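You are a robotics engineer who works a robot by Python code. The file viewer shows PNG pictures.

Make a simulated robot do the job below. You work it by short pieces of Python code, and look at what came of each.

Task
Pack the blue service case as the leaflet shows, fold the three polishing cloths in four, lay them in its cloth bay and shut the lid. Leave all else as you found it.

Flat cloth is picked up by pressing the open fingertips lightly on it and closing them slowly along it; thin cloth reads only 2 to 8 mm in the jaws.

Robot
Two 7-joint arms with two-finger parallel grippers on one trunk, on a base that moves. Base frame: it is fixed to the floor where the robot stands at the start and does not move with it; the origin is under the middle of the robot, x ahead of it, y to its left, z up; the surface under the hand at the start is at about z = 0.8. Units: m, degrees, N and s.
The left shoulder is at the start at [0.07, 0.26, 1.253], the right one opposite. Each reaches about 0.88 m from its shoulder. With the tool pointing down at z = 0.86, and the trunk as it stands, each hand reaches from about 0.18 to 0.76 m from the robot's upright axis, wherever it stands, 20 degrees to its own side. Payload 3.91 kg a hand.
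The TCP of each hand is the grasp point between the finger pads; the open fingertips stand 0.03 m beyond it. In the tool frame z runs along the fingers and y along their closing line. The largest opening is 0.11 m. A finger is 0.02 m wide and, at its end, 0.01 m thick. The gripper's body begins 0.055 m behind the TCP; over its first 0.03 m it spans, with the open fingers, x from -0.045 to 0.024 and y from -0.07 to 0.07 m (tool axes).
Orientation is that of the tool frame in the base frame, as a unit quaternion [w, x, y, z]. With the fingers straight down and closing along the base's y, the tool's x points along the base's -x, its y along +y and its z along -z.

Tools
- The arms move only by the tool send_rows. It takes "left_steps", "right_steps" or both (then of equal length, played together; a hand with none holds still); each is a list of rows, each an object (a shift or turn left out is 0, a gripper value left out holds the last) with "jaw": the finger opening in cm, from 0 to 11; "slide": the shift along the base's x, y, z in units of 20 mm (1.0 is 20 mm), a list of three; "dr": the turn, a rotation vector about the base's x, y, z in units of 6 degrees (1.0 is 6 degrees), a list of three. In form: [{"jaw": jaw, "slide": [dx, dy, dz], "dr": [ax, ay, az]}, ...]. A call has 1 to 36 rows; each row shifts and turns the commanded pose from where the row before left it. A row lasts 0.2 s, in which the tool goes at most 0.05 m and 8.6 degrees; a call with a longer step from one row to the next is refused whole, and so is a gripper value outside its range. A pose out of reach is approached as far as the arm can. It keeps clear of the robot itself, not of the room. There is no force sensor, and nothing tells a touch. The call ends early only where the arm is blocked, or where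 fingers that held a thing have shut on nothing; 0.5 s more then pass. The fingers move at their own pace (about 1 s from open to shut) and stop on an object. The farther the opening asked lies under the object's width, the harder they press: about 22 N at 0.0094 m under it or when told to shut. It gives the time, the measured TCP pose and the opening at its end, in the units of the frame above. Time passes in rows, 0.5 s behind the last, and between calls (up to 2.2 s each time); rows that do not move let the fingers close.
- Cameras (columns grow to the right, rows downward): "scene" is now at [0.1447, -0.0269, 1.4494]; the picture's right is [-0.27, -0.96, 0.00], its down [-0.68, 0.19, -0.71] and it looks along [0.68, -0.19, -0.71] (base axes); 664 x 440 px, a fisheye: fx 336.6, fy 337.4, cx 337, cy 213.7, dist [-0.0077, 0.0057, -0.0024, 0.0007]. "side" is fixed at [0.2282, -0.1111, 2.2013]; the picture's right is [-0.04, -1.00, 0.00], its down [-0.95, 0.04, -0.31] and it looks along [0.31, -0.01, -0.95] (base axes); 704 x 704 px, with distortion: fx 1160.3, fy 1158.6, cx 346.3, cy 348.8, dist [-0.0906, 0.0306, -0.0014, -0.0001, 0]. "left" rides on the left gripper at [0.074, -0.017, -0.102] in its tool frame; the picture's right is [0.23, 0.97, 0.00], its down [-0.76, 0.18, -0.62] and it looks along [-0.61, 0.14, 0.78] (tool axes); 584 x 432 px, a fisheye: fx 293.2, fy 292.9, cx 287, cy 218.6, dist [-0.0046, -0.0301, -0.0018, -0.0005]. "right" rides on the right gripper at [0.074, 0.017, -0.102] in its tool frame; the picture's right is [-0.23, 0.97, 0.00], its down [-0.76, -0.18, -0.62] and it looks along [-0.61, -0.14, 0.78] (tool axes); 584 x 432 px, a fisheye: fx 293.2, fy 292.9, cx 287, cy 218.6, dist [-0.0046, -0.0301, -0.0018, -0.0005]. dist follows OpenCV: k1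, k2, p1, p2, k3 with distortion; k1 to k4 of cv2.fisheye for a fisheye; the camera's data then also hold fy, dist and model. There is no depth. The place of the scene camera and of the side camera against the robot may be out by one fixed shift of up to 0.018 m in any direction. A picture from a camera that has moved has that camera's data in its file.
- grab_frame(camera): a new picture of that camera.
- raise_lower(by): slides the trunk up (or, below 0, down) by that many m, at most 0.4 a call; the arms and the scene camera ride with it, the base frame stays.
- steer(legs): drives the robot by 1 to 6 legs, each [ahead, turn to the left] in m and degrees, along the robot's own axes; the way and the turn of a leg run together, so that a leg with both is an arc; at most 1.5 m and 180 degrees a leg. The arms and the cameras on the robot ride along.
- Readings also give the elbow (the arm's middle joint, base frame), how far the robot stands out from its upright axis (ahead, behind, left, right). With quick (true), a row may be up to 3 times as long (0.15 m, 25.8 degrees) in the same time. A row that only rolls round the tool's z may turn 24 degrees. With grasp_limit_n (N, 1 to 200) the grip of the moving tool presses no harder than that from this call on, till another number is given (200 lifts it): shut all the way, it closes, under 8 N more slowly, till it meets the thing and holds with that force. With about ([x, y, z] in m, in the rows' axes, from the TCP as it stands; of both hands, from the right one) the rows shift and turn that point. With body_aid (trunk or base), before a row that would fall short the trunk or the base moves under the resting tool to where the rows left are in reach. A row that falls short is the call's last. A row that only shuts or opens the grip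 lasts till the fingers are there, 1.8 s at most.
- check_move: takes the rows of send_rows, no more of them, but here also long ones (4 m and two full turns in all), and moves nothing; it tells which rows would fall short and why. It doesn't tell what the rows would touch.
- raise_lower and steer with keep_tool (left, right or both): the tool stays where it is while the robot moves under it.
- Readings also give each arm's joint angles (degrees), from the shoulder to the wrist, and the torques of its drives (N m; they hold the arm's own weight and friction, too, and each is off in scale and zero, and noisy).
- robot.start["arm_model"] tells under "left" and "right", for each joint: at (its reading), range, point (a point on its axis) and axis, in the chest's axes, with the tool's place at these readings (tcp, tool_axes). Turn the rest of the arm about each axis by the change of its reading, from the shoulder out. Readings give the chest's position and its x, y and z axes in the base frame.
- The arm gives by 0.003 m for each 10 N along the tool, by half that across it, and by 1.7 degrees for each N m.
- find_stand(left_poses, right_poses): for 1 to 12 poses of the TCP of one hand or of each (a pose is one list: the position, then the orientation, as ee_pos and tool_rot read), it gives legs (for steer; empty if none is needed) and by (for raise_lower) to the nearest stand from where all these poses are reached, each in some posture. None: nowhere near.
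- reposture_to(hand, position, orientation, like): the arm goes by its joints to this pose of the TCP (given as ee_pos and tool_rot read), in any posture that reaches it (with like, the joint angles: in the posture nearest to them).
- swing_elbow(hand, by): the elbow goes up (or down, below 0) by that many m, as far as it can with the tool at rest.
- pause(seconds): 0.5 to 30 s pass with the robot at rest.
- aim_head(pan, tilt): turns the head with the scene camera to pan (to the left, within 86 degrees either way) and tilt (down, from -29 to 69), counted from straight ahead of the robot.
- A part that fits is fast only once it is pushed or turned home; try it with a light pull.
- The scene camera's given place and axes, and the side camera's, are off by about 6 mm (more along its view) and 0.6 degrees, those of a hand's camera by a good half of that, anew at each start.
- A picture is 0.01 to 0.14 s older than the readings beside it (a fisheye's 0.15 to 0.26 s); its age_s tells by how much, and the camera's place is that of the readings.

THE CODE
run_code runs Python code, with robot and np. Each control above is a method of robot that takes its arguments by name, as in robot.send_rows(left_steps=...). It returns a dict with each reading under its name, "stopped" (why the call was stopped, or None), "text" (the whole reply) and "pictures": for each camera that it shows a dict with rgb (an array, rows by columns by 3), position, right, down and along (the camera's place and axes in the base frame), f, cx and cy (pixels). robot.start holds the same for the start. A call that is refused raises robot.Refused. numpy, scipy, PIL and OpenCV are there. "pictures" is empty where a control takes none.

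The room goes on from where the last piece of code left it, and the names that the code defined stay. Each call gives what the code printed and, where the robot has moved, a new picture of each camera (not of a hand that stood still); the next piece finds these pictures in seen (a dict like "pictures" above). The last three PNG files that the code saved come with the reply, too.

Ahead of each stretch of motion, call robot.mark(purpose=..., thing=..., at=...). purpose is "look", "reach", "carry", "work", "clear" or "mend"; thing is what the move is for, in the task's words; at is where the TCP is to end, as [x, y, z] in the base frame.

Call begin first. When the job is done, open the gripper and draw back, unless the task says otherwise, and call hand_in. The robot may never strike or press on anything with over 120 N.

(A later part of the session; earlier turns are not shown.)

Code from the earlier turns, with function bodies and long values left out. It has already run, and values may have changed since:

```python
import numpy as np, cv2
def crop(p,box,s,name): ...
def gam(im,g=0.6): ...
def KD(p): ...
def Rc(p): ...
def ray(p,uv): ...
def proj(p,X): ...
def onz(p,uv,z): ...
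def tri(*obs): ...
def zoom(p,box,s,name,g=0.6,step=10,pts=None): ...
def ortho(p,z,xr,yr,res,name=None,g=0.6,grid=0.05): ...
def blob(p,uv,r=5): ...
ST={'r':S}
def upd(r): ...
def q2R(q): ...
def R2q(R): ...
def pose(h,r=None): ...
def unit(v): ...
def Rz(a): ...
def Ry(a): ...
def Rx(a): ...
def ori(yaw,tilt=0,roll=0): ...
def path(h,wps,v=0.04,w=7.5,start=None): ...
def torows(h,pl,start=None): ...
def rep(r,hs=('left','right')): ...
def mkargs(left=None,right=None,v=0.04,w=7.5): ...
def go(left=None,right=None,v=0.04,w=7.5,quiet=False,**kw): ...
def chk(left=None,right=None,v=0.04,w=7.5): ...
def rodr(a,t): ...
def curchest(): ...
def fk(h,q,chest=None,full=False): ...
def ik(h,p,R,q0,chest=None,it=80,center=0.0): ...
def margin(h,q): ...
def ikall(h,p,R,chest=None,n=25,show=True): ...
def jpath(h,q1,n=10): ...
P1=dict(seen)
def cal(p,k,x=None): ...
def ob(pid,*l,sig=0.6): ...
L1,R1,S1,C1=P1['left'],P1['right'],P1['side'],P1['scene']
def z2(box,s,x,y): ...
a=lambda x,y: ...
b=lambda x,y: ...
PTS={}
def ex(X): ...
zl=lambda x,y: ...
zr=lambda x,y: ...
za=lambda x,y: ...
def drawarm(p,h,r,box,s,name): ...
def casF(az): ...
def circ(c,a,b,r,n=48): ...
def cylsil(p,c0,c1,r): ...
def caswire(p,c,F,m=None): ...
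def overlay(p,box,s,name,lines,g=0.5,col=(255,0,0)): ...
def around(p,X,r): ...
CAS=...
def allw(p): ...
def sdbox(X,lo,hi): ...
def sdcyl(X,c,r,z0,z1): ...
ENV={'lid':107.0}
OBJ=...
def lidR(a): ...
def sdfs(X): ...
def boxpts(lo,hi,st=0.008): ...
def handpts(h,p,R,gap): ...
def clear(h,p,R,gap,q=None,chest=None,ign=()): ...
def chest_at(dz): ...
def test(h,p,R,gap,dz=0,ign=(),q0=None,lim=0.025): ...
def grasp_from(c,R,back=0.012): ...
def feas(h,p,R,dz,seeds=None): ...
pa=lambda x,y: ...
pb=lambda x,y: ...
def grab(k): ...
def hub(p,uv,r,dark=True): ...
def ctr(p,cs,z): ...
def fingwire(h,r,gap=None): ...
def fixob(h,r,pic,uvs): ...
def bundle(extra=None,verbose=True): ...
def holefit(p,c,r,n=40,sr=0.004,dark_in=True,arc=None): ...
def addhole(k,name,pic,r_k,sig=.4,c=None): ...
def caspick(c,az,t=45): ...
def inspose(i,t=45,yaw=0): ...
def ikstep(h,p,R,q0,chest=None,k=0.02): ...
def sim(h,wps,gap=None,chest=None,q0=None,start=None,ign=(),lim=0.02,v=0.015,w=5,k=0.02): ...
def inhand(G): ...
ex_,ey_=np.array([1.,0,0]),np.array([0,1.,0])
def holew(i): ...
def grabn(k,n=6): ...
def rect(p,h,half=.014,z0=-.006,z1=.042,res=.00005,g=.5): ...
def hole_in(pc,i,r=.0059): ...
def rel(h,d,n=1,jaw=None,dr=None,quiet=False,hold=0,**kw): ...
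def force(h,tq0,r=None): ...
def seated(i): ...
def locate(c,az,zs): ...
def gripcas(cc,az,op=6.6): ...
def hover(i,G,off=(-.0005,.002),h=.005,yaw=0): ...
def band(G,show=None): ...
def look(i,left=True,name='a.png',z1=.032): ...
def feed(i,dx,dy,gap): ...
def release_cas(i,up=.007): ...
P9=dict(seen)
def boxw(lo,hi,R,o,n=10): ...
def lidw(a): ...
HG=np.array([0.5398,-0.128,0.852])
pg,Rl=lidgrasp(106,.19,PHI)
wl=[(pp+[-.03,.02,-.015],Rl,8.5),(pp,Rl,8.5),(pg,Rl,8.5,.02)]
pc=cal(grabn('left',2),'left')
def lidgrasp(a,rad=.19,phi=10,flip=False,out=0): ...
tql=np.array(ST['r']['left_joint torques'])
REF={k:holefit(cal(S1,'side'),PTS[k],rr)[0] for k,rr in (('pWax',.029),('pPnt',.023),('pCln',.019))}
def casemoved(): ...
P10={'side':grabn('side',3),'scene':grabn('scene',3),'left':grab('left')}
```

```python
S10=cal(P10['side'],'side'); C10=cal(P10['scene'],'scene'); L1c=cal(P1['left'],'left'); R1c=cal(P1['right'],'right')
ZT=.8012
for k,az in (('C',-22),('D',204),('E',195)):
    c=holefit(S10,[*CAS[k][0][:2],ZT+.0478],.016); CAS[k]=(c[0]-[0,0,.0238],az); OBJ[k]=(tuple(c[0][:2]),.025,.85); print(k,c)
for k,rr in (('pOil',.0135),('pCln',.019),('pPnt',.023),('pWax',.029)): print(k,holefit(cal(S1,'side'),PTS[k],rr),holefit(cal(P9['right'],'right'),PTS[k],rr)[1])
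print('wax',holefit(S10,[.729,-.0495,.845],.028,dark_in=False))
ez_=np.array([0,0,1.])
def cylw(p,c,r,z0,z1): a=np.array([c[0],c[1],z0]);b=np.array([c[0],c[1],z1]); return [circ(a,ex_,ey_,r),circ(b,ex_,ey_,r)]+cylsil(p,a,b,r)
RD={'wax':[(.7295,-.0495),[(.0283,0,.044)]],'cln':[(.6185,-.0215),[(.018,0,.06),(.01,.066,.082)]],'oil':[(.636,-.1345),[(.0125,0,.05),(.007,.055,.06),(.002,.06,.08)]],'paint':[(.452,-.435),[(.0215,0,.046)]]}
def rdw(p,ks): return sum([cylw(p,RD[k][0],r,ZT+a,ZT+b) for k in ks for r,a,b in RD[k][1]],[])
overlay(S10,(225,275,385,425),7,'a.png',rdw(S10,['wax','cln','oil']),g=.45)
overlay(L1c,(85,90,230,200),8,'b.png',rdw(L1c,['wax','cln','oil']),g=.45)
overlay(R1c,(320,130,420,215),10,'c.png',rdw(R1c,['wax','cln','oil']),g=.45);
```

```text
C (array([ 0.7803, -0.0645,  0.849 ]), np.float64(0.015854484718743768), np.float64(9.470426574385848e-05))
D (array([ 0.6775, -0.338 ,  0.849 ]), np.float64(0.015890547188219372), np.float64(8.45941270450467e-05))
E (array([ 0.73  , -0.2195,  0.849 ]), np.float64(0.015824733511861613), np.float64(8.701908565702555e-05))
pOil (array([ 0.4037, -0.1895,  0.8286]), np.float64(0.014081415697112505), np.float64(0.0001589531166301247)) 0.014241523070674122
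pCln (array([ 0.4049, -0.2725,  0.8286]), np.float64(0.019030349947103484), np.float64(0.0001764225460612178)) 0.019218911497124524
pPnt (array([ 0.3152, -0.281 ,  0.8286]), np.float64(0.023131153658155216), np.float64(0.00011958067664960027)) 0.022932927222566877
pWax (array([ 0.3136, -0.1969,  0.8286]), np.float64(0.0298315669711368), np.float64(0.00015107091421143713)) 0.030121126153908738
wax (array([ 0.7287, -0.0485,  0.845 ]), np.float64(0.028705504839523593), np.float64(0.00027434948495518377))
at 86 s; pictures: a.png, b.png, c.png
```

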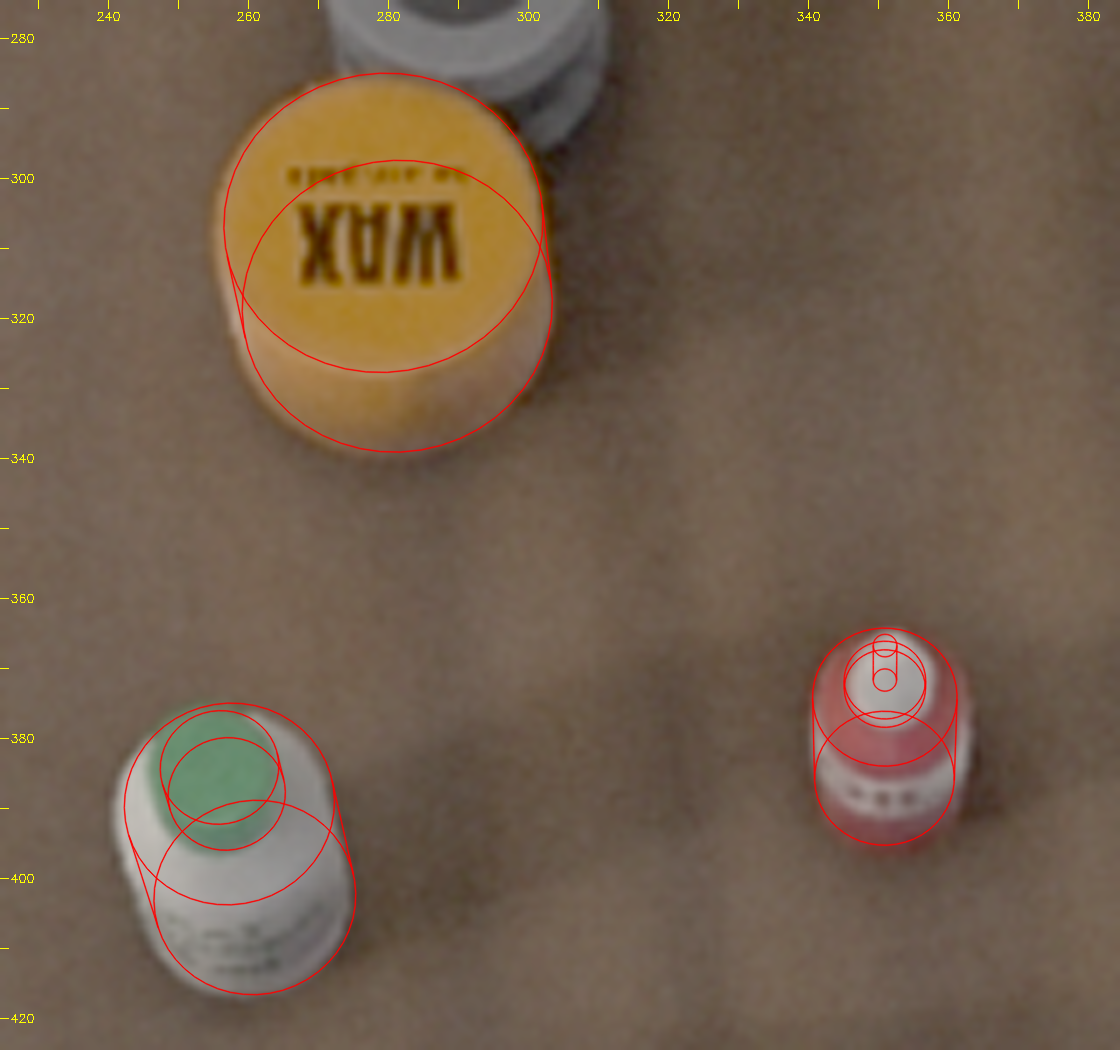

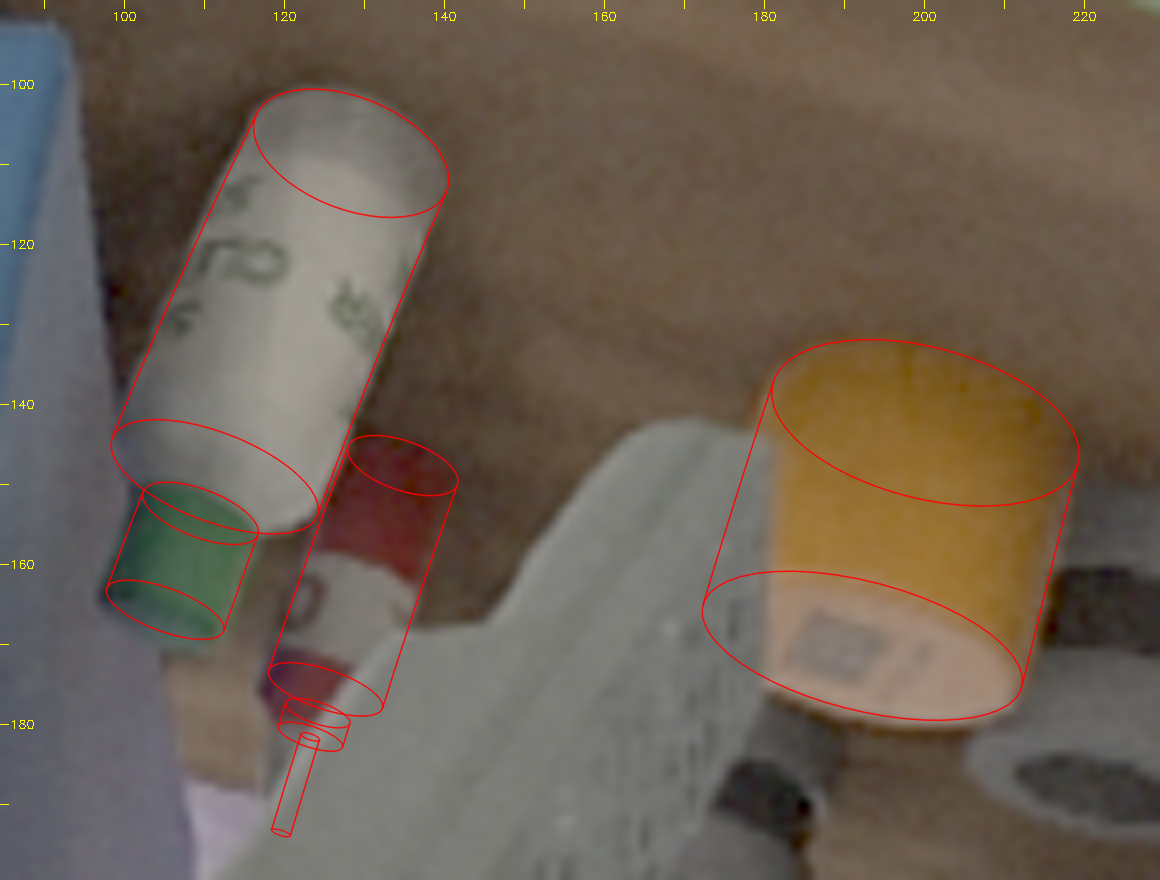

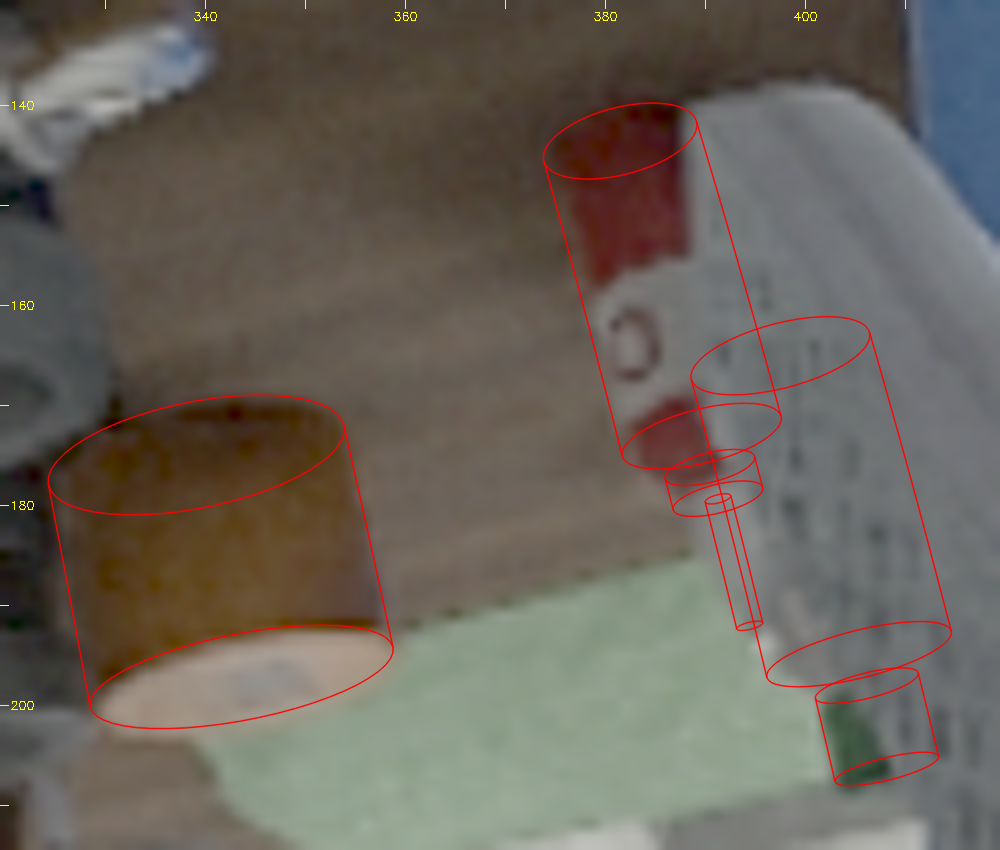

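```python
RD['wax'][0]=(.7292,-.049);RD['cln'][0]=(.618,-.0205);RD['oil'][0]=(.6355,-.135)
OBJ.update(wax=(RD['wax'][0],.029,.846),cln=(RD['cln'][0],.0183,.885),oil=(RD['oil'][0],.0132,.885),paint=((.452,-.435),.0222,.848))
def top(az,t): return ori(180+az,-t)
# name: pick centre, pick azimuth, tilt, set-down xy, set-down azimuth, opening, grip height
FT={'D':(CAS['D'][0][:2],70,30,(.335,-.585),-55,7.2,.832),
    'E':(CAS['E'][0][:2],60,36,(.462,-.585),-55,7.2,.832),
    'oil':(RD['oil'][0],25,15,(.385,-.39),-10,5.5,.845),
    'cln':(RD['cln'][0],25,15,(.375,-.475),-15,6.5,.85),
    'wax':(RD['wax'][0],8,36,(.29,-.42),-25,8,.83)}
def fetchw(k):
    c,az,t,d,az2,op,zg=FT[k]; Ra,Rb=top(az,t),top(az2,t); back=.01 if k in('D','E','wax') else .008
    g=np.r_[c,zg]-Ra[:,2]*back; s=np.r_[d,zg]-Rb[:,2]*back
    return g,Ra,s,Rb,op
for dz in (-.08,-.14):
  print('dz',dz); O0=dict(OBJ)
  for k in FT:
    g,Ra,s,Rb,op=fetchw(k); print(k,end=' '); test('right',g,Ra,op/100,dz,ign=(k,),lim=.02); OBJ.pop(k); print('   ',end=''); test('right',s,Rb,op/100,dz,lim=.02); OBJ[k]=(FT[k][3],)+O0[k][1:]
  g,Ra=caspick(*CAS['C']); print('C',end=' '); test('right',g,Ra,.066,dz,ign=('C',))
  OBJ.clear();OBJ.update(O0)
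```

```text
dz -0.08
D right [ 0.676 -0.343  0.841] err 0.000 [  74.   27. -118.   35.  -33.   41. -131.] m 29 | fing-table 8
   right [ 0.332 -0.581  0.841] err 0.000 [ 28.  81. -72. 113. -40. -52. -20.] m 31 | fing-table 8
E right [ 0.727 -0.225  0.84 ] err 0.000 [  71.   16. -111.   28.  -28.   34. -118.] m 26 | j5-shelf 8, fing-table 9
   right [ 0.459 -0.58   0.84 ] err 0.000 [ 46.  67. -77.  96. -50. -53. -21.] m 34 | fing-table 9
oil right [ 0.634 -0.136  0.853] err 0.000 [ 72.  16. -93.  64. -61. -18. -72.] m 23 | body-lid 9, fing-table 20
   right [ 0.383 -0.39   0.853] err 0.000 [ 56.  65. -89. 122. -61. -41. -34.] m 22 | body-lid 0, fing-table 20
cln right [ 0.616 -0.021  0.858] err 0.000 [ 71.   2. -93.  57. -63. -21. -65.] m 21 | body-lid 7
   right [ 0.373 -0.474  0.858] err 0.000 [ 44.  76. -77. 117. -54. -33. -46.] m 27 | 
wax right [ 0.723 -0.05   0.838] err 0.000 [ 60.   2. -77.  44. -33. -38. -87.] m 25 | fing-table 7, fing-C 9
   right [ 0.285 -0.418  0.838] err 0.000 [ -22.   60.  -49.  132.   55.  -64. -137.] m 12 | fing-table 7
C right [ 0.772 -0.061  0.834] err 0.018 [  55.  -11.  -64.   23.    0.  -52. -101.] m 12 | fing-table 4
dz -0.14
D right [ 0.676 -0.343  0.841] err 0.000 [  81.   33. -113.   47.  -42.   35. -132.] m 34 | fing-table 8
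   right [ 0.332 -0.581  0.841] err 0.000 [ 39.  86. -74. 121. -56. -50.  -8.] m 23 | fing-table 8
E right [ 0.727 -0.225  0.84 ] err 0.000 [  76.   23. -103.   43.  -38.   25. -120.] m 41 | j5-shelf 2, fing-table 9, j5-leaflet 19
   right [ 0.459 -0.58   0.84 ] err 0.000 [ 60.  71. -85. 103. -63. -50.  -9.] m 21 | fing-table 9
oil right [ 0.634 -0.136  0.853] err 0.000 [ 81.  18. -99.  73. -63. -12. -62.] m 21 | body-lid 9, fing-table 20
   right [ 0.383 -0.39   0.853] err 0.000 [  74.   66. -101.  130.  -68.  -35.  -21.] m 14 | body-lid 0, fing-table 20
cln right [ 0.616 -0.021  0.858] err 0.000 [  82.    3. -100.   67.  -65.  -13.  -53.] m 19 | body-lid 7
   right [ 0.373 -0.474  0.858] err 0.000 [ 61.  80. -84. 124. -64. -29. -37.] m 20 | 
wax right [ 0.723 -0.05   0.838] err 0.000 [ 65.   6. -75.  54. -44. -43. -78.] m 29 | fing-table 7, fing-C 9
   right [ 0.285 -0.418  0.838] err 0.000 [-36.  50.   6. 143. -44. -73. -72.] m 1 | fing-table 7
C right [ 0.772 -0.061  0.834] err 0.000 [ 62. -10. -66.  26. -12. -56. -90.] m 13 | fing-table 4
at 86 s; pictures: none, as the robot has not moved
```

```python
FT={'D':(CAS['D'][0][:2],70,30,(.335,-.60),-55,7.2,.831),
    'E':(CAS['E'][0][:2],56,45,(.462,-.60),-55,7.2,.830),
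    'oil':(RD['oil'][0],25,10,(.385,-.405),0,5.5,.845),
    'cln':(RD['cln'][0],25,10,(.375,-.49),0,6.5,.85),
    'wax':(RD['wax'][0],8,36,(.30,-.40),70,8,.83)}
def fetchpaths(k):
    g,Ra,s,Rb,op=fetchw(k); az,t,az2=FT[k][1],FT[k][2],FT[k][4]
    pre=g-Ra[:,2]*.04+[0,0,.025]
    if k=='D': a=[([.60,-.42,.95],top(55,20),op),(pre,Ra,op)]; b=[(g+[-.005,-.01,.045],Ra,None,.025),([.52,-.48,.93],top(5,t))]
    if k=='E': a=[([.45,-.52,.95],top(-10,35),op),([.64,-.37,.92],top(45,t),op),(pre,Ra,op)]; b=[(g+[-.01,-.015,.04],Ra,None,.025),([.65,-.38,.91],top(40,t)),([.52,-.52,.92],top(-20,t))]
    if k=='oil': a=[([.50,-.48,.97],top(-10,30),op),([.60,-.27,.97],top(20,14),op),(g+[-.008,-.004,.075],Ra,op)]; b=[(g+[-.005,-.003,.07],Ra,None,.025),([.60,-.30,.965],Ra),([.50,-.40,.96],top(8,t))]
    if k=='cln': a=[([.42,-.40,.97],top(5,t),op),([.58,-.24,.98],top(20,t),op),(g+[-.008,-.004,.075],Ra,op)]; b=[(g+[-.005,-.003,.07],Ra,None,.025),([.60,-.28,.97],Ra),([.48,-.46,.97],top(8,t))]
    if k=='wax': a=[([.44,-.45,.98],top(5,15),op),([.62,-.22,.98],top(15,30),op),(pre,Ra,op)]; b=[(g+[-.02,-.003,.05],Ra,None,.025),([.63,-.25,.98],top(30,t)),([.46,-.39,.99],top(60,t)),(s+[0,0,.11],Rb)]
    return a,[(g+(pre-g)*.25,Ra,op,.025),(g,Ra,op,.014)],b+[(s+[0,0,.05],Rb),(s+[0,0,.012],Rb,None,.02),(s,Rb,None,.012)],[(s-Rb[:,2]*.03+[0,0,.035],Rb,None,.03)]
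dz=-.15; ch=chest_at(dz); O0=dict(OBJ); q,e=ik('right',*pose('right'),ST['r']['right_joint angles'],ch,center=.1); stp=pose('right')
for k in FT:
    a,d,b,c_=fetchpaths(k); g,Ra,s,Rb,op=fetchw(k); print(k)
    q=sim('right',a+d,chest=ch,q0=q,start=stp,ign=(k,),lim=.022); OBJ.pop(k)
    q=sim('right',b+c_,gap=op/100,chest=ch,q0=q,start=(g,Ra),lim=.022); OBJ[k]=(FT[k][3],)+O0[k][1:]; stp=c_[-1][:2]
OBJ.clear();OBJ.update(O0)
```

```text
D
right n 20 ikerr 0.0000 margin 11 qend [  81.   34. -111.   48.  -44.   34. -133.] | fing-table 7mm@19, cam-shelf 22mm@14
right n 37 ikerr 0.0000 margin 10 qend [ 71.  91. -93. 129. -74. -43.   2.] | fing-table 7mm@33
E
right n 41 ikerr 0.0000 margin 12 qend [  71.   29.  -92.   51.  -33.   19. -120.] | fing-table 8mm@40
right n 39 ikerr 0.0001 margin 0 qend [ 65.  71. -84. 114. -84. -59.  11.] | fing-table 8mm@35
oil
right n 41 ikerr 0.0000 margin 3 qend [  87.   13. -110.   69.  -61.   -1.  -57.] | cam-shelf 6mm@32, body-lid 16mm@40, fing-table 20mm@40
right n 40 ikerr 0.0000 margin 10 qend [  97.   70. -111.  134.  -73.  -17.  -28.] | cam-shelf 6mm@7, fing-table 20mm@36
cln
right n 41 ikerr 0.0000 margin 7 qend [  89.   -2. -114.   63.  -60.    3.  -47.] | body-lid 13mm@40, cam-shelf 17mm@34, fing-lid 18mm@7, fing-oil 22mm@0
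right n 51 ikerr 0.0000 margin 10 qend [  98.   84. -108.  126.  -74.  -12.  -50.] | cam-shelf 13mm@11
wax
right n 45 ikerr 0.0000 margin 8 qend [  78.    4. -104.   56.  -44.  -26.  -51.] | cam-shelf 6mm@35, fing-table 7mm@44, fing-C 9mm@44, fing-cln 21mm@0
right n 56 ikerr 0.0000 margin 11 qend [  70.   99. -100.  127.  -39.   11. -137.] | fing-table 7mm@52, cam-shelf 7mm@9, fing-C 14mm@0, fing-oil 19mm@48
at 86 s; pictures: none, as the robot has not moved
```

```python
O0=dict(OBJ); OBJ.pop('D');OBJ.pop('E')
for k,zg,op in (('oil',.845,.05),('cln',.851,.06)):
    res=[]
    for az in (25,45,60,75,90):
        for t in (10,18,26,35):
            Ra=top(az,t); g=np.r_[RD[k][0],zg]-Ra[:,2]*.008; m=(9,None)
            for p_ in (g,g-Ra[:,2]*.045+[0,0,.015]):
                q,e=ik('right',p_,Ra,[85,15,-105,65,-55,0,-60-az],ch,it=40,center=.1)
                c_=clear('right',p_,Ra,op,q,ch,ign=(k,'table')); kk=min(c_,key=c_.get); m=min(m,(c_[kk],kk))
            res.append((round(m[0]*1000),az,t,m[1],round(e,4),round(margin('right',q))))
    print(k,sorted(res,reverse=True)[:6]); OBJ.pop(k)
OBJ.clear();OBJ.update(O0)
```

```text
oil [(17, 75, 18, ('body', 'lid'), np.float64(0.0), 22), (16, 25, 10, ('body', 'lid'), np.float64(0.0), 16), (14, 60, 10, ('body', 'lid'), np.float64(0.0), 18), (13, 75, 26, ('body', 'lid'), np.float64(0.0), 27), (13, 75, 10, ('wrist', 'shelf'), np.float64(0.0), 18), (12, 45, 10, ('body', 'lid'), np.float64(0.0), 17)]
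cln [(17, 90, 10, ('body', 'lid'), np.float64(0.0), 18), (16, 90, 35, ('body', 'lid'), np.float64(0.0), 32), (16, 90, 26, ('body', 'lid'), np.float64(0.0), 26), (16, 90, 18, ('body', 'lid'), np.float64(0.0), 22), (14, 25, 10, ('body', 'lid'), np.float64(0.0), 15), (11, 75, 10, ('body', 'lid'), np.float64(0.0), 17)]
at 86 s; pictures: none, as the robot has not moved
```

```python
FT.update(oil=(RD['oil'][0],86,24,(.385,-.385),70,5.0,.843),cln=(RD['cln'][0],88,24,(.372,-.47),70,6.0,.85),wax=(RD['wax'][0],8,36,(.29,-.395),70,8,.83))
FT['E']=(CAS['E'][0][:2],56,45,(.462,-.60),-45,7.2,.830)
def fetchpaths(k):
    g,Ra,s,Rb,op=fetchw(k); az,t,az2=FT[k][1],FT[k][2],FT[k][4]
    pre=g-Ra[:,2]*.04+[0,0,.02]
    if k=='D': a=[([.59,-.43,.94],top(55,22),op),(pre,Ra,op)]; b=[(g+[-.005,-.01,.045],Ra,None,.025),([.52,-.48,.92],top(5,t))]
    if k=='E': a=[([.47,-.53,.93],top(-5,35),op),([.64,-.38,.905],top(45,t),op),(pre,Ra,op)]; b=[(g+[-.01,-.015,.035],Ra,None,.025),([.65,-.38,.89],top(40,t)),([.54,-.52,.90],top(-15,t))]
    if k=='oil': a=[([.54,-.50,.93],top(20,32),op),([.63,-.34,.91],top(75,t),op),(g+[0,-.05,.03],Ra,op)]; pre=a[-1][0]; b=[(g+[0,-.012,.035],Ra,None,.02),([.63,-.37,.90],Ra),([.52,-.41,.93],top(78,t))]
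    if k=='cln': a=[([.52,-.42,.94],top(80,t),op),([.625,-.34,.91],Ra,op),(g+[.002,-.05,.03],Ra,op)]; pre=a[-1][0]; b=[(g+[.003,-.012,.035],Ra,None,.02),([.625,-.38,.90],Ra),([.50,-.46,.94],top(78,t))]
    if k=='wax': a=[([.50,-.46,.94],top(55,28),op),([.66,-.34,.92],top(30,t),op),(pre,Ra,op)]; b=[(g+[-.025,0,.04],Ra,None,.025),([.68,-.34,.92],top(35,t)),([.54,-.42,.96],top(55,t)),([.33,-.41,.96],Rb)]
    return a,[(g+(pre-g)*.25,Ra,op,.025),(g,Ra,op,.014)],b+[(s+[0,0,.05],Rb),(s+[0,0,.012],Rb,None,.02),(s,Rb,None,.012)],[(s-Rb[:,2]*.035+[0,0,.035],Rb,None,.03)]
O0=dict(OBJ); q,e=ik('right',*pose('right'),ST['r']['right_joint angles'],ch,center=.1); stp=pose('right')
for k in FT:
    a,d,b,c_=fetchpaths(k); g,Ra,s,Rb,op=fetchw(k); print(k)
    q=sim('right',a+d,chest=ch,q0=q,start=stp,ign=(k,),lim=.022); OBJ.pop(k)
    q=sim('right',b+c_,gap=op/100,chest=ch,q0=q,start=(g,Ra),lim=.022); OBJ[k]=(FT[k][3],)+O0[k][1:]; stp=c_[-1][:2]
OBJ.clear();OBJ.update(O0)
```

```text
D
right n 21 ikerr 0.0000 margin 12 qend [  81.   34. -111.   48.  -44.   34. -133.] | fing-table 7mm@20
right n 37 ikerr 0.0000 margin 8 qend [ 71.  91. -92. 130. -76. -43.   3.] | fing-table 7mm@33
E
right n 41 ikerr 0.0000 margin 12 qend [  71.   29.  -92.   52.  -33.   19. -120.] | fing-table 8mm@40
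right n 39 ikerr 0.0000 margin 24 qend [ 58.  80. -80. 118. -60. -59. -18.] | fing-table 8mm@35, body-D 10mm@35
oil
right n 42 ikerr 0.0000 margin 17 qend [  81.   20. -101.   63.  -56.   15. -130.] | wrist-shelf 12mm@37, fing-table 18mm@41, j5-shelf 19mm@41, fing-E 21mm@0
right n 42 ikerr 0.0000 margin 20 qend [  86.   82. -101.  124.  -58.    4. -120.] | wrist-shelf 11mm@1, fing-table 18mm@38, fing-paint 19mm@38, j5-shelf 21mm@0
cln
right n 42 ikerr 0.0000 margin 18 qend [  83.    8. -105.   63.  -52.   14. -120.] | fing-oil 5mm@1, body-lid 14mm@40, wrist-shelf 17mm@23
right n 51 ikerr 0.0000 margin 21 qend [  91.   90. -103.  114.  -63.   13. -135.] | wrist-shelf 17mm@17, body-lid 20mm@0
wax
right n 48 ikerr 0.0000 margin 22 qend [ 73.   5. -91.  55. -46. -33. -62.] | fing-table 7mm@47, fing-C 9mm@47, fing-cln 11mm@1, cam-shelf 17mm@27
right n 61 ikerr 0.0000 margin 14 qend [  64.  100.  -96.  129.  -37.   11. -137.] | cam-shelf 5mm@21, fing-table 7mm@57, fing-oil 19mm@52, fing-C 19mm@0
at 86 s; pictures: none, as the robot has not moved
```

```python
def ok(c): return not any('short' in k for k in c)
def fetch(k,name,gaprange,stop_before=False,kw={}):
    a,d,b,c_=fetchpaths(k); g,Ra,s,Rb,op=fetchw(k)
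    sim('right',a+d,ign=(k,))
    if not ok(chk(right=a+d,w=8)): return
    robot.mark(purpose='reach',thing=name,at=g.tolist())
    r=go(right=a+d+[(None,None,max(0,gaprange[0]*100-1.4))],w=8,**kw)
    if r['stopped'] or not gaprange[0]<r['right_finger_gap']<gaprange[1]: print('grip?'); return
    o=OBJ.pop(k); sim('right',b+c_)
    if not ok(chk(right=b,w=8)): return
    robot.mark(purpose='carry',thing=name+' to the free table beside the case',at=s.tolist())
    r=go(right=b,w=8)
    if r['stopped'] or not gaprange[0]<r['right_finger_gap']<gaprange[1]: print('lost?'); return
    r=go(right=[(None,None,op)],quiet=True); OBJ[k]=(FT[k][3],)+o[1:]; return True
robot.mark(purpose='reach',thing='caster behind the case',at=fetchw('D')[0].tolist())
r=upd(robot.raise_lower(by=-0.15,keep_tool='both')); rep(r)
fetch('D','caster behind the case',(.046,.053))
```

```text
left [0.3551 0.0543 0.9129] z [ 0.187 -0.982 -0.039] y [ 0.191 -0.003  0.982] gap 0.0554 q [60.7, 44.1, -125.8, 121.6, 32.5, 7.7, -35.5] elbow [0.313, 0.505, 1.066]
right [ 0.4703 -0.4298  0.9803] z [ 0.165  0.062 -0.984] y [ 0.348 -0.938 -0.001] gap 0.0752 q [98.3, 66.7, -97.0, 114.0, -80.3, -1.3, -63.1] elbow [0.246, -0.596, 1.245]
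t 88.7 chest [0.0004, 0.0, 1.2231]
right n 21 ikerr 0.0000 margin 7 qend [  81.   34. -109.   47.  -46.   33. -135.] | fing-table 7mm@20
12 every row is in reach
right [ 0.6761 -0.3434  0.8395] z [ 0.17   0.47  -0.866] y [ 0.939 -0.343 -0.001] gap 0.0493 q [80.8, 33.7, -108.2, 47.1, -46.7, 32.9, -135.6] elbow [0.395, -0.446, 1.158]
t 92.3 chest [0.0004, 0.0, 1.2207]
right n 37 ikerr 0.0000 margin 8 qend [ 70.  91. -90. 131. -76. -42.   4.] | fing-table 7mm@33
22 every row is in reach
right [ 0.3309 -0.5953  0.8396] z [ 0.288 -0.409 -0.866] y [-0.819 -0.574 -0.001] gap 0.0493 q [63.9, 88.6, -98.5, 120.4, -53.7, -46.8, -11.1] elbow [0.104, -0.638, 1.199]
t 97.2 chest [0.0, 0.0, 1.2208]
at 98 s; pictures: scene, right, side
```

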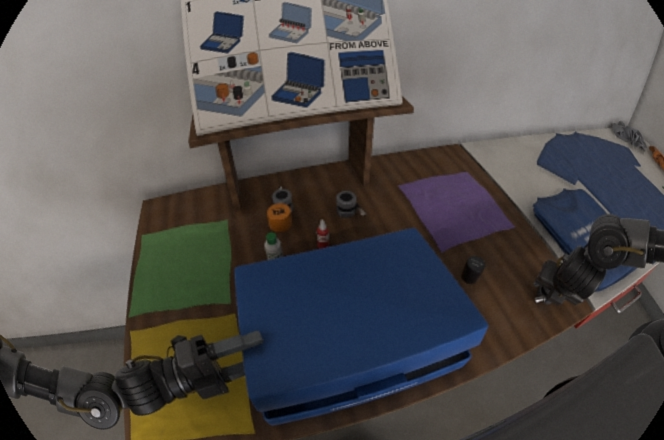

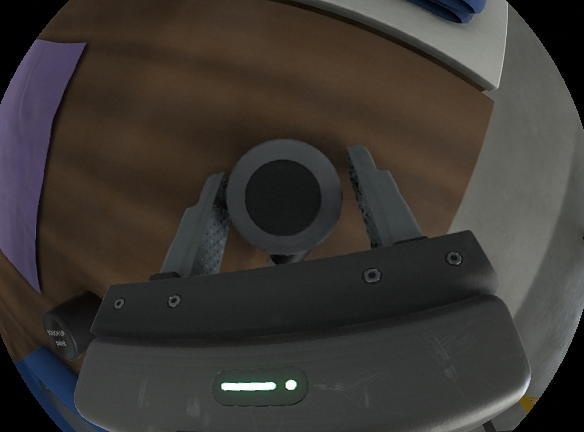

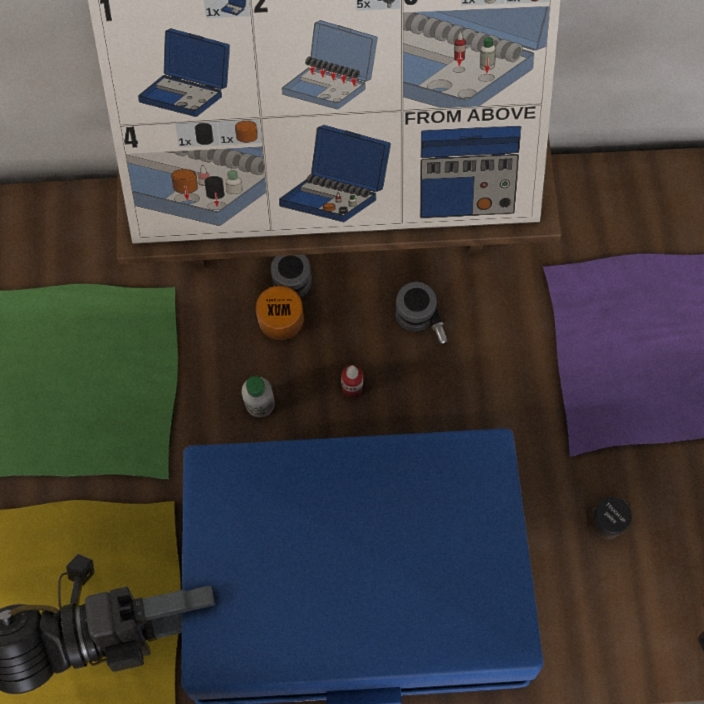

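```python
def fetch(k,name,gaprange,prev=None,kw={}):
    a,d,b,c_=fetchpaths(k); g,Ra,s,Rb,op=fetchw(k)
    if prev: a=fetchpaths(prev)[3]+a
    sim('right',a+d,ign=(k,))
    if not ok(chk(right=a+d,w=8)): return
    robot.mark(purpose='reach',thing=name,at=g.tolist())
    r=go(right=a+d+[(None,None,max(0,gaprange[0]*100-1.4))],w=8,**kw)
    if r['stopped'] or not gaprange[0]<r['right_finger_gap']<gaprange[1]: print('grip?'); return
    o=OBJ.pop(k); sim('right',b+c_)
    if not ok(chk(right=b,w=8)): return
    robot.mark(purpose='carry',thing=name+' to the free table beside the case',at=s.tolist())
    r=go(right=b,w=8)
    if r['stopped'] or not gaprange[0]<r['right_finger_gap']<gaprange[1]: print('lost?'); return
    r=go(right=[(None,None,op)],quiet=True); OBJ[k]=(FT[k][3],)+o[1:]; return True
FT['E']=(CAS['E'][0][:2],56,45,(.468,-.605),-45,7.2,.830)
a,d,b,c_=fetchpaths('E'); sim('right',fetchpaths('D')[3]+a+d,ign=('E',),lim=.03,k=0)
fetch('E','caster under the shelf',(.046,.053),'D')
```

```text
right n 44 ikerr 0.0000 margin 8 qend [  72.   30.  -95.   53.  -31.   20. -117.] | fing-table 8mm@43, fing-D 11mm@0, wrist-shelf 26mm@40
right n 44 ikerr 0.0000 margin 8 qend [  71.   30.  -92.   52.  -33.   19. -120.] | fing-table 8mm@43, fing-D 11mm@0
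24 every row is in reach
right [ 0.7258 -0.225   0.8365] z [ 0.398  0.585 -0.707] y [ 0.83  -0.558  0.005] gap 0.0493 q [73.5, 29.7, -99.7, 53.4, -26.9, 20.6, -114.1] elbow [0.398, -0.421, 1.121]
t 103.6 chest [0.0004, 0.0, 1.2233]
right n 39 ikerr 0.0000 margin 26 qend [ 62.  80. -85. 117. -58. -58. -20.] | fing-table 8mm@35, body-D 12mm@35
20 every row is in reach
right [ 0.4632 -0.6006  0.8372] z [ 0.498 -0.504 -0.706] y [-0.712 -0.703  0.   ] gap 0.0493 q [62.5, 76.9, -97.5, 106.4, -33.9, -56.1, -34.2] elbow [0.171, -0.622, 1.166]
t 108.1 chest [0.0004, -0.0002, 1.2229]
at 109 s; pictures: scene, right, side
```

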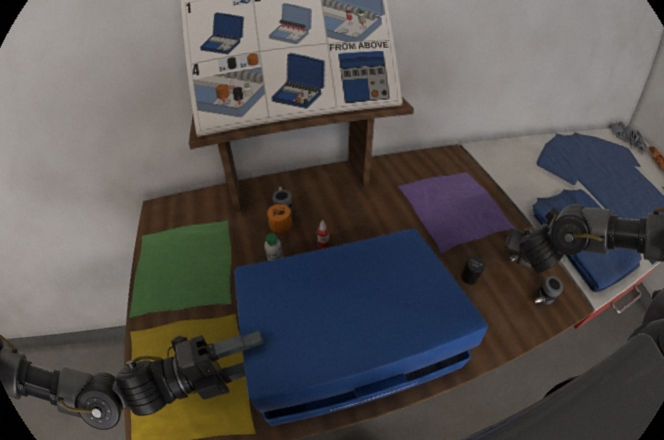

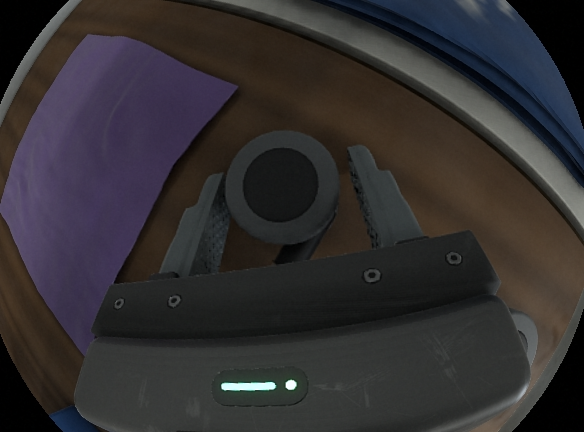

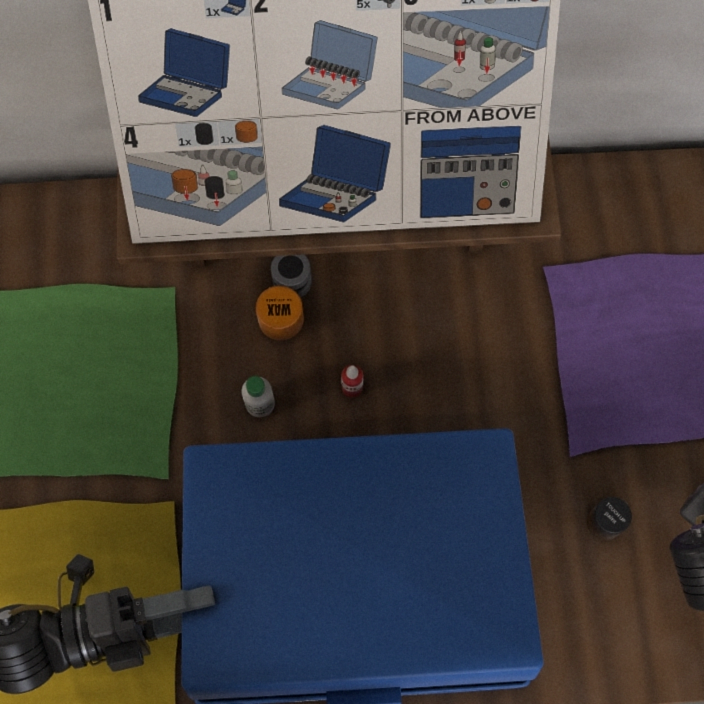

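```python
FT.update(oil=(RD['oil'][0],86,30,(.385,-.385),70,5.0,.838),cln=(RD['cln'][0],89,30,(.372,-.47),70,6.0,.846))
fetch('oil','oil bottle',(.022,.03),'E',kw={'grasp_limit_n':10})
```

```text
right n 45 ikerr 0.0000 margin 24 qend [  80.   23. -101.   64.  -50.   19. -131.] | fing-E 11mm@0, fing-table 13mm@44, wrist-shelf 19mm@40
27 every row is in reach
right [ 0.6359 -0.1378  0.8444] z [ 0.03   0.494 -0.869] y [ 0.998 -0.066 -0.003] gap 0.0252 q [78.9, 22.4, -98.9, 62.4, -52.6, 17.9, -133.0] elbow [0.424, -0.376, 1.149]
t 116.2 chest [0.0004, 0.0, 1.2236]
right n 42 ikerr 0.0000 margin 23 qend [  82.   85. -100.  121.  -50.    8. -126.] | fing-table 13mm@38, wrist-shelf 16mm@8
19 every row is in reach
right [ 0.3828 -0.3889  0.8447] z [ 0.169  0.473 -0.865] y [ 0.941 -0.339 -0.002] gap 0.0252 q [69.9, 79.4, -100.5, 116.5, -40.2, 2.6, -129.5] elbow [0.161, -0.627, 1.184]
t 120.5 chest [0.0002, -0.0001, 1.2236]
at 121 s; pictures: scene, right, side
```

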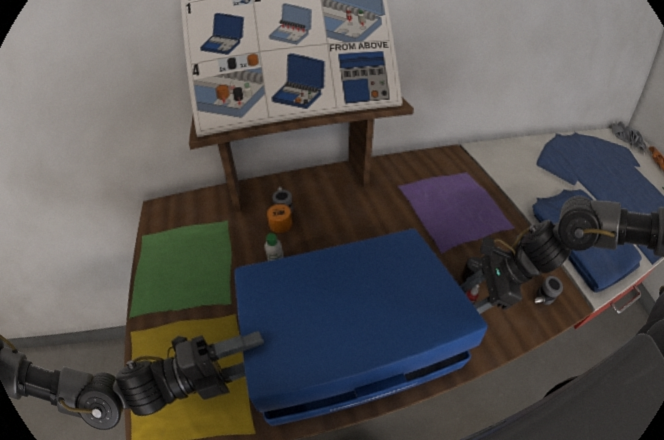

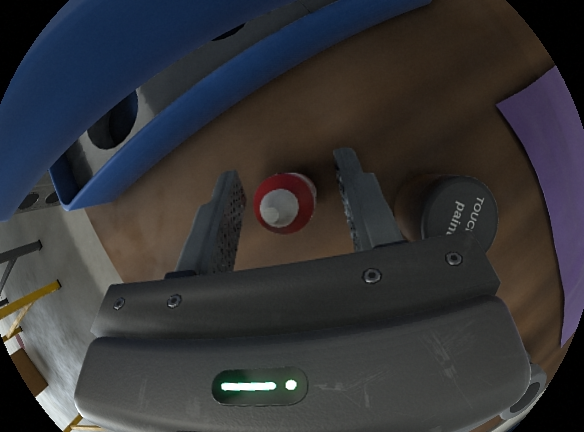

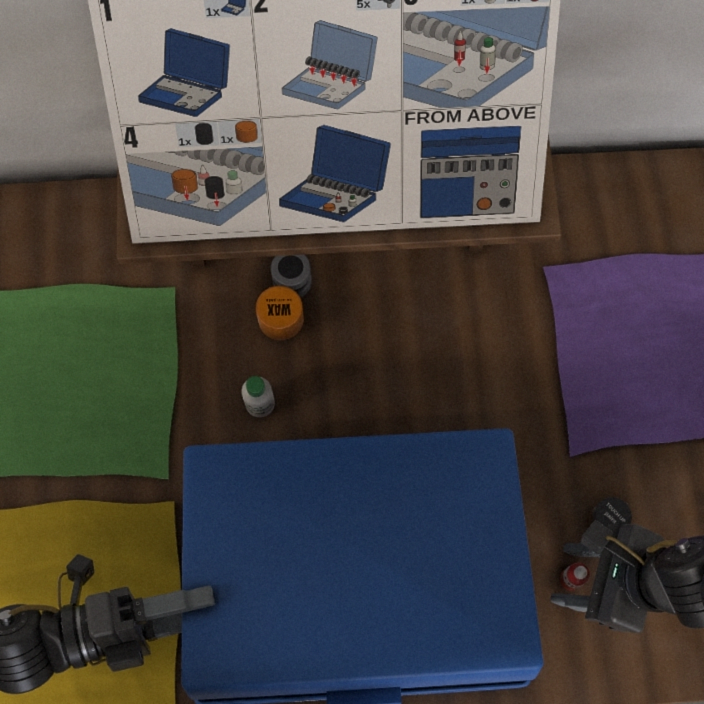

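```python
_fp=fetchpaths
def fetchpaths(k):
    a,d,b,c_=_fp(k); g,Ra,s,Rb,op=fetchw(k)
    if k in('oil','cln','wax'): c_=[(s-Rb[:,2]*.055+[0,0,.04],Rb,None,.03)]
    if k=='wax':
        t=FT[k][2]
        a=[([.50,-.47,.94],top(55,30),op),([.65,-.35,.905],top(30,t),op),a[-1]]
        b=[(g+[-.03,0,.035],Ra,None,.025),([.665,-.22,.885],top(22,t)),([.64,-.38,.90],top(40,t)),([.52,-.42,.955],top(55,t)),([.33,-.42,.955],Rb)]+b[-3:]
    return a,d,b,c_
fetch('cln','cleaner bottle',(.032,.04),'oil')
```

```text
right n 46 ikerr 0.0000 margin 19 qend [  81.   11. -103.   64.  -48.   16. -123.] | fing-oil 11mm@0, body-lid 14mm@45, wrist-shelf 17mm@29
23 every row is in reach
right [ 0.618  -0.0249  0.8527] z [ 0.009  0.498 -0.867] y [ 1.    -0.023 -0.003] gap 0.0349 q [77.5, 11.6, -94.2, 61.5, -55.1, 11.5, -128.3] elbow [0.4371, -0.306, 1.139]
t 128.2 chest [0.0004, 0.0001, 1.2232]
right n 53 ikerr 0.0000 margin 19 qend [  89.   93.  -99.  110.  -62.   20. -140.] | body-lid 16mm@0, wrist-shelf 18mm@16
22 every row is in reach
right [ 0.3707 -0.4736  0.8529] z [ 0.171  0.471 -0.866] y [ 0.942 -0.334  0.004] gap 0.0349 q [76.0, 86.5, -105.2, 107.6, -43.3, 14.1, -140.8] elbow [0.119, -0.636, 1.202]
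t 133.1 chest [0.0002, -0.0001, 1.2222]
at 134 s; pictures: scene, right, side
```

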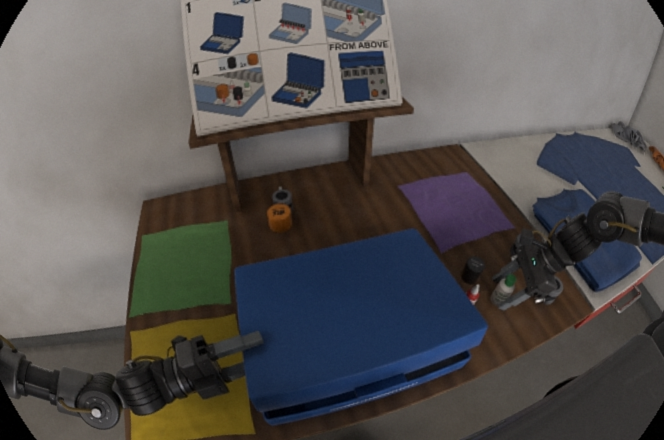

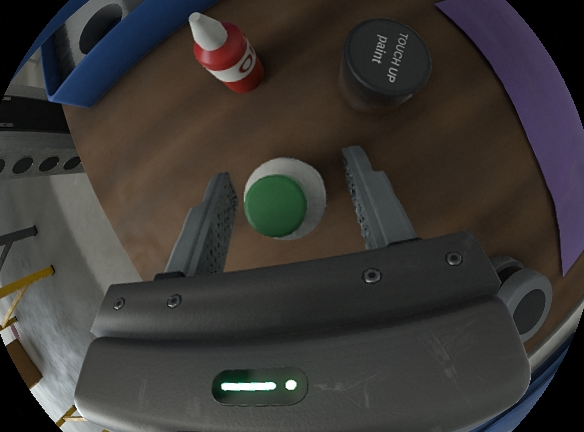

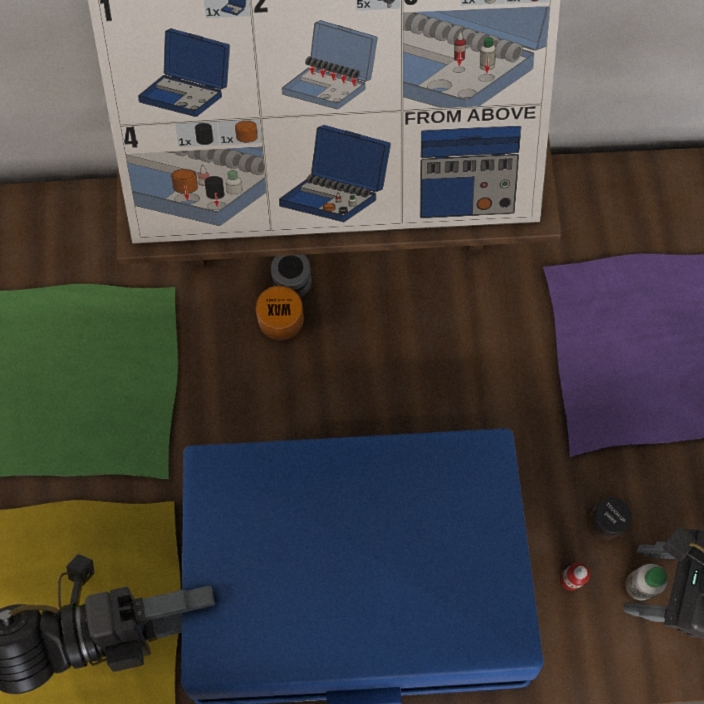

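```python
a,d,b,c_=fetchpaths('wax'); g,Ra,s,Rb,op=fetchw('wax')
q=sim('right',fetchpaths('cln')[3]+a+d,ign=('wax',),lim=.025); q=sim('right',b+c_,gap=.06,q0=q,start=(g,Ra),ign=('wax',),lim=.025)
q=sim('right',fetchpaths('cln')[3]+a+d,ign=('wax',),lim=.025,k=0); q=sim('right',b+c_,gap=.06,q0=q,start=(g,Ra),ign=('wax',),lim=.025,k=0)
```

```text
right n 53 ikerr 0.0000 margin 22 qend [ 72.   5. -89.  55. -46. -35. -64.] | fing-table 7mm@52, fing-C 9mm@52, fing-cln 11mm@0
right n 61 ikerr 0.0000 margin 14 qend [  64.  104.  -91.  129.  -40.   15. -136.] | fing-table 7mm@56, fing-C 19mm@0, body-lid 20mm@19
right n 53 ikerr 0.0000 margin 22 qend [ 74.   5. -94.  56. -46. -32. -60.] | fing-table 7mm@52, fing-C 9mm@52, fing-cln 11mm@0
right n 61 ikerr 0.0000 margin 14 qend [  80.  104. -103.  129.  -46.   15. -136.] | fing-table 7mm@56, fing-C 19mm@0, body-lid 20mm@19
at 134 s; pictures: none, as the robot has not moved
```

```python
fetch('wax','wax tin',(.053,.061),'cln',kw={'grasp_limit_n':14})
```

```text
right n 53 ikerr 0.0000 margin 22 qend [ 72.   5. -89.  55. -46. -35. -64.] | fing-table 7mm@52, fing-C 9mm@52, fing-cln 11mm@0
25 every row is in reach
right [ 0.7238 -0.0498  0.8389] z [ 0.581  0.083 -0.809] y [ 0.141 -0.99  -0.   ] gap 0.0569 q [73.8, 5.1, -93.5, 55.5, -45.5, -32.1, -60.2] elbow [0.434, -0.263, 1.116]
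t 140.5 chest [0.0002, 0.0001, 1.2233]
right n 61 ikerr 0.0000 margin 15 qend [  66.  103.  -93.  129.  -41.   15. -136.] | fing-table 7mm@56, fing-C 18mm@0, body-lid 20mm@19
27 every row is in reach
right [ 0.2874 -0.4004  0.839 ] z [ 0.204  0.552 -0.808] y [ 0.938 -0.347 -0.   ] gap 0.0569 q [71.5, 92.4, -116.1, 124.1, -26.4, 4.9, -140.2] elbow [0.077, -0.639, 1.206]
t 146.5 chest [-0.0001, 0.0002, 1.2228]
at 147 s; pictures: scene, right, side
```

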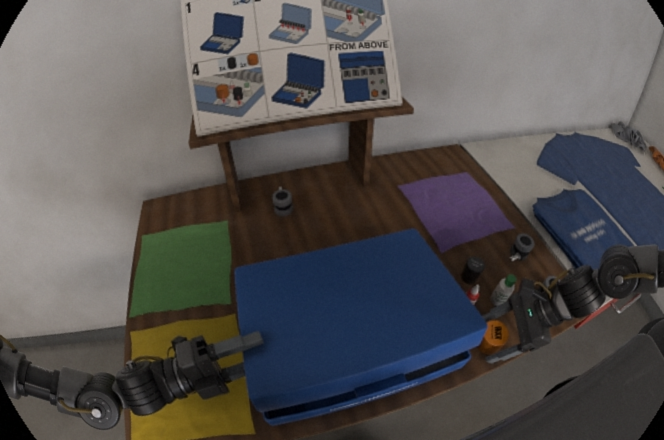

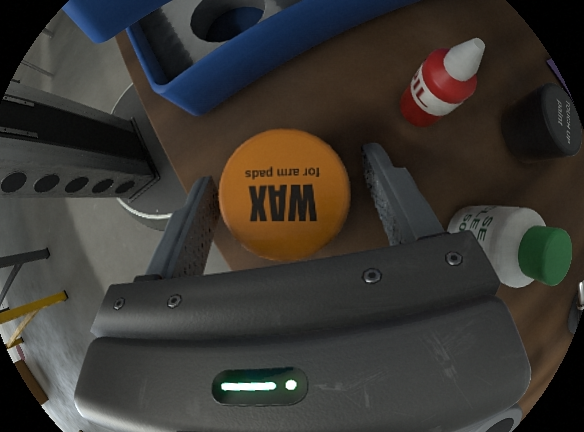

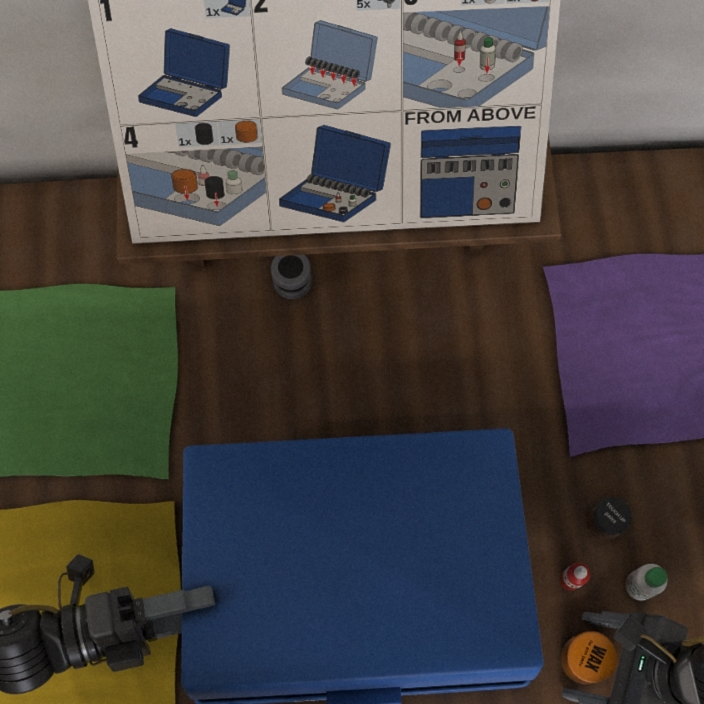

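```python
g,Rg_=caspick(*CAS['C']); pre=g-Rg_[:,2]*.04+[0,0,.02]
wa=fetchpaths('wax')[3]+[([.50,-.45,.95],top(45,36),6.8),([.66,-.33,.90],top(12,45),6.8),(pre,Rg_,6.8)]
for k in (0,.02): sim('right',wa+[(g,Rg_)],ign=('C',),lim=.04,k=k)
c=chk(right=wa+[(g,Rg_)],w=8)
```

```text
right n 58 ikerr 0.0000 margin 8 qend [ 70. -15. -87.  14. -34. -42. -60.] | fing-table 4mm@57, fing-wax 10mm@0, fing-cln 15mm@7, body-lid 19mm@32, j5-shelf 23mm@54, fing-oil 27mm@13, fing-lid 28mm@27, body-cln 33mm@0, cam-shelf 36mm@45, j5-leaflet 37mm@53, wrist-shelf 38mm@53
right n 58 ikerr 0.0000 margin 10 qend [ 68. -13. -81.  20. -31. -48. -65.] | fing-table 4mm@57, fing-wax 10mm@0, fing-cln 15mm@7, body-lid 19mm@32, j5-shelf 26mm@54, fing-oil 27mm@13, fing-lid 28mm@27, body-cln 33mm@0, cam-shelf 36mm@45, wrist-shelf 38mm@53, j5-leaflet 39mm@53
26 every row is in reach
at 147 s; pictures: scene, side
```

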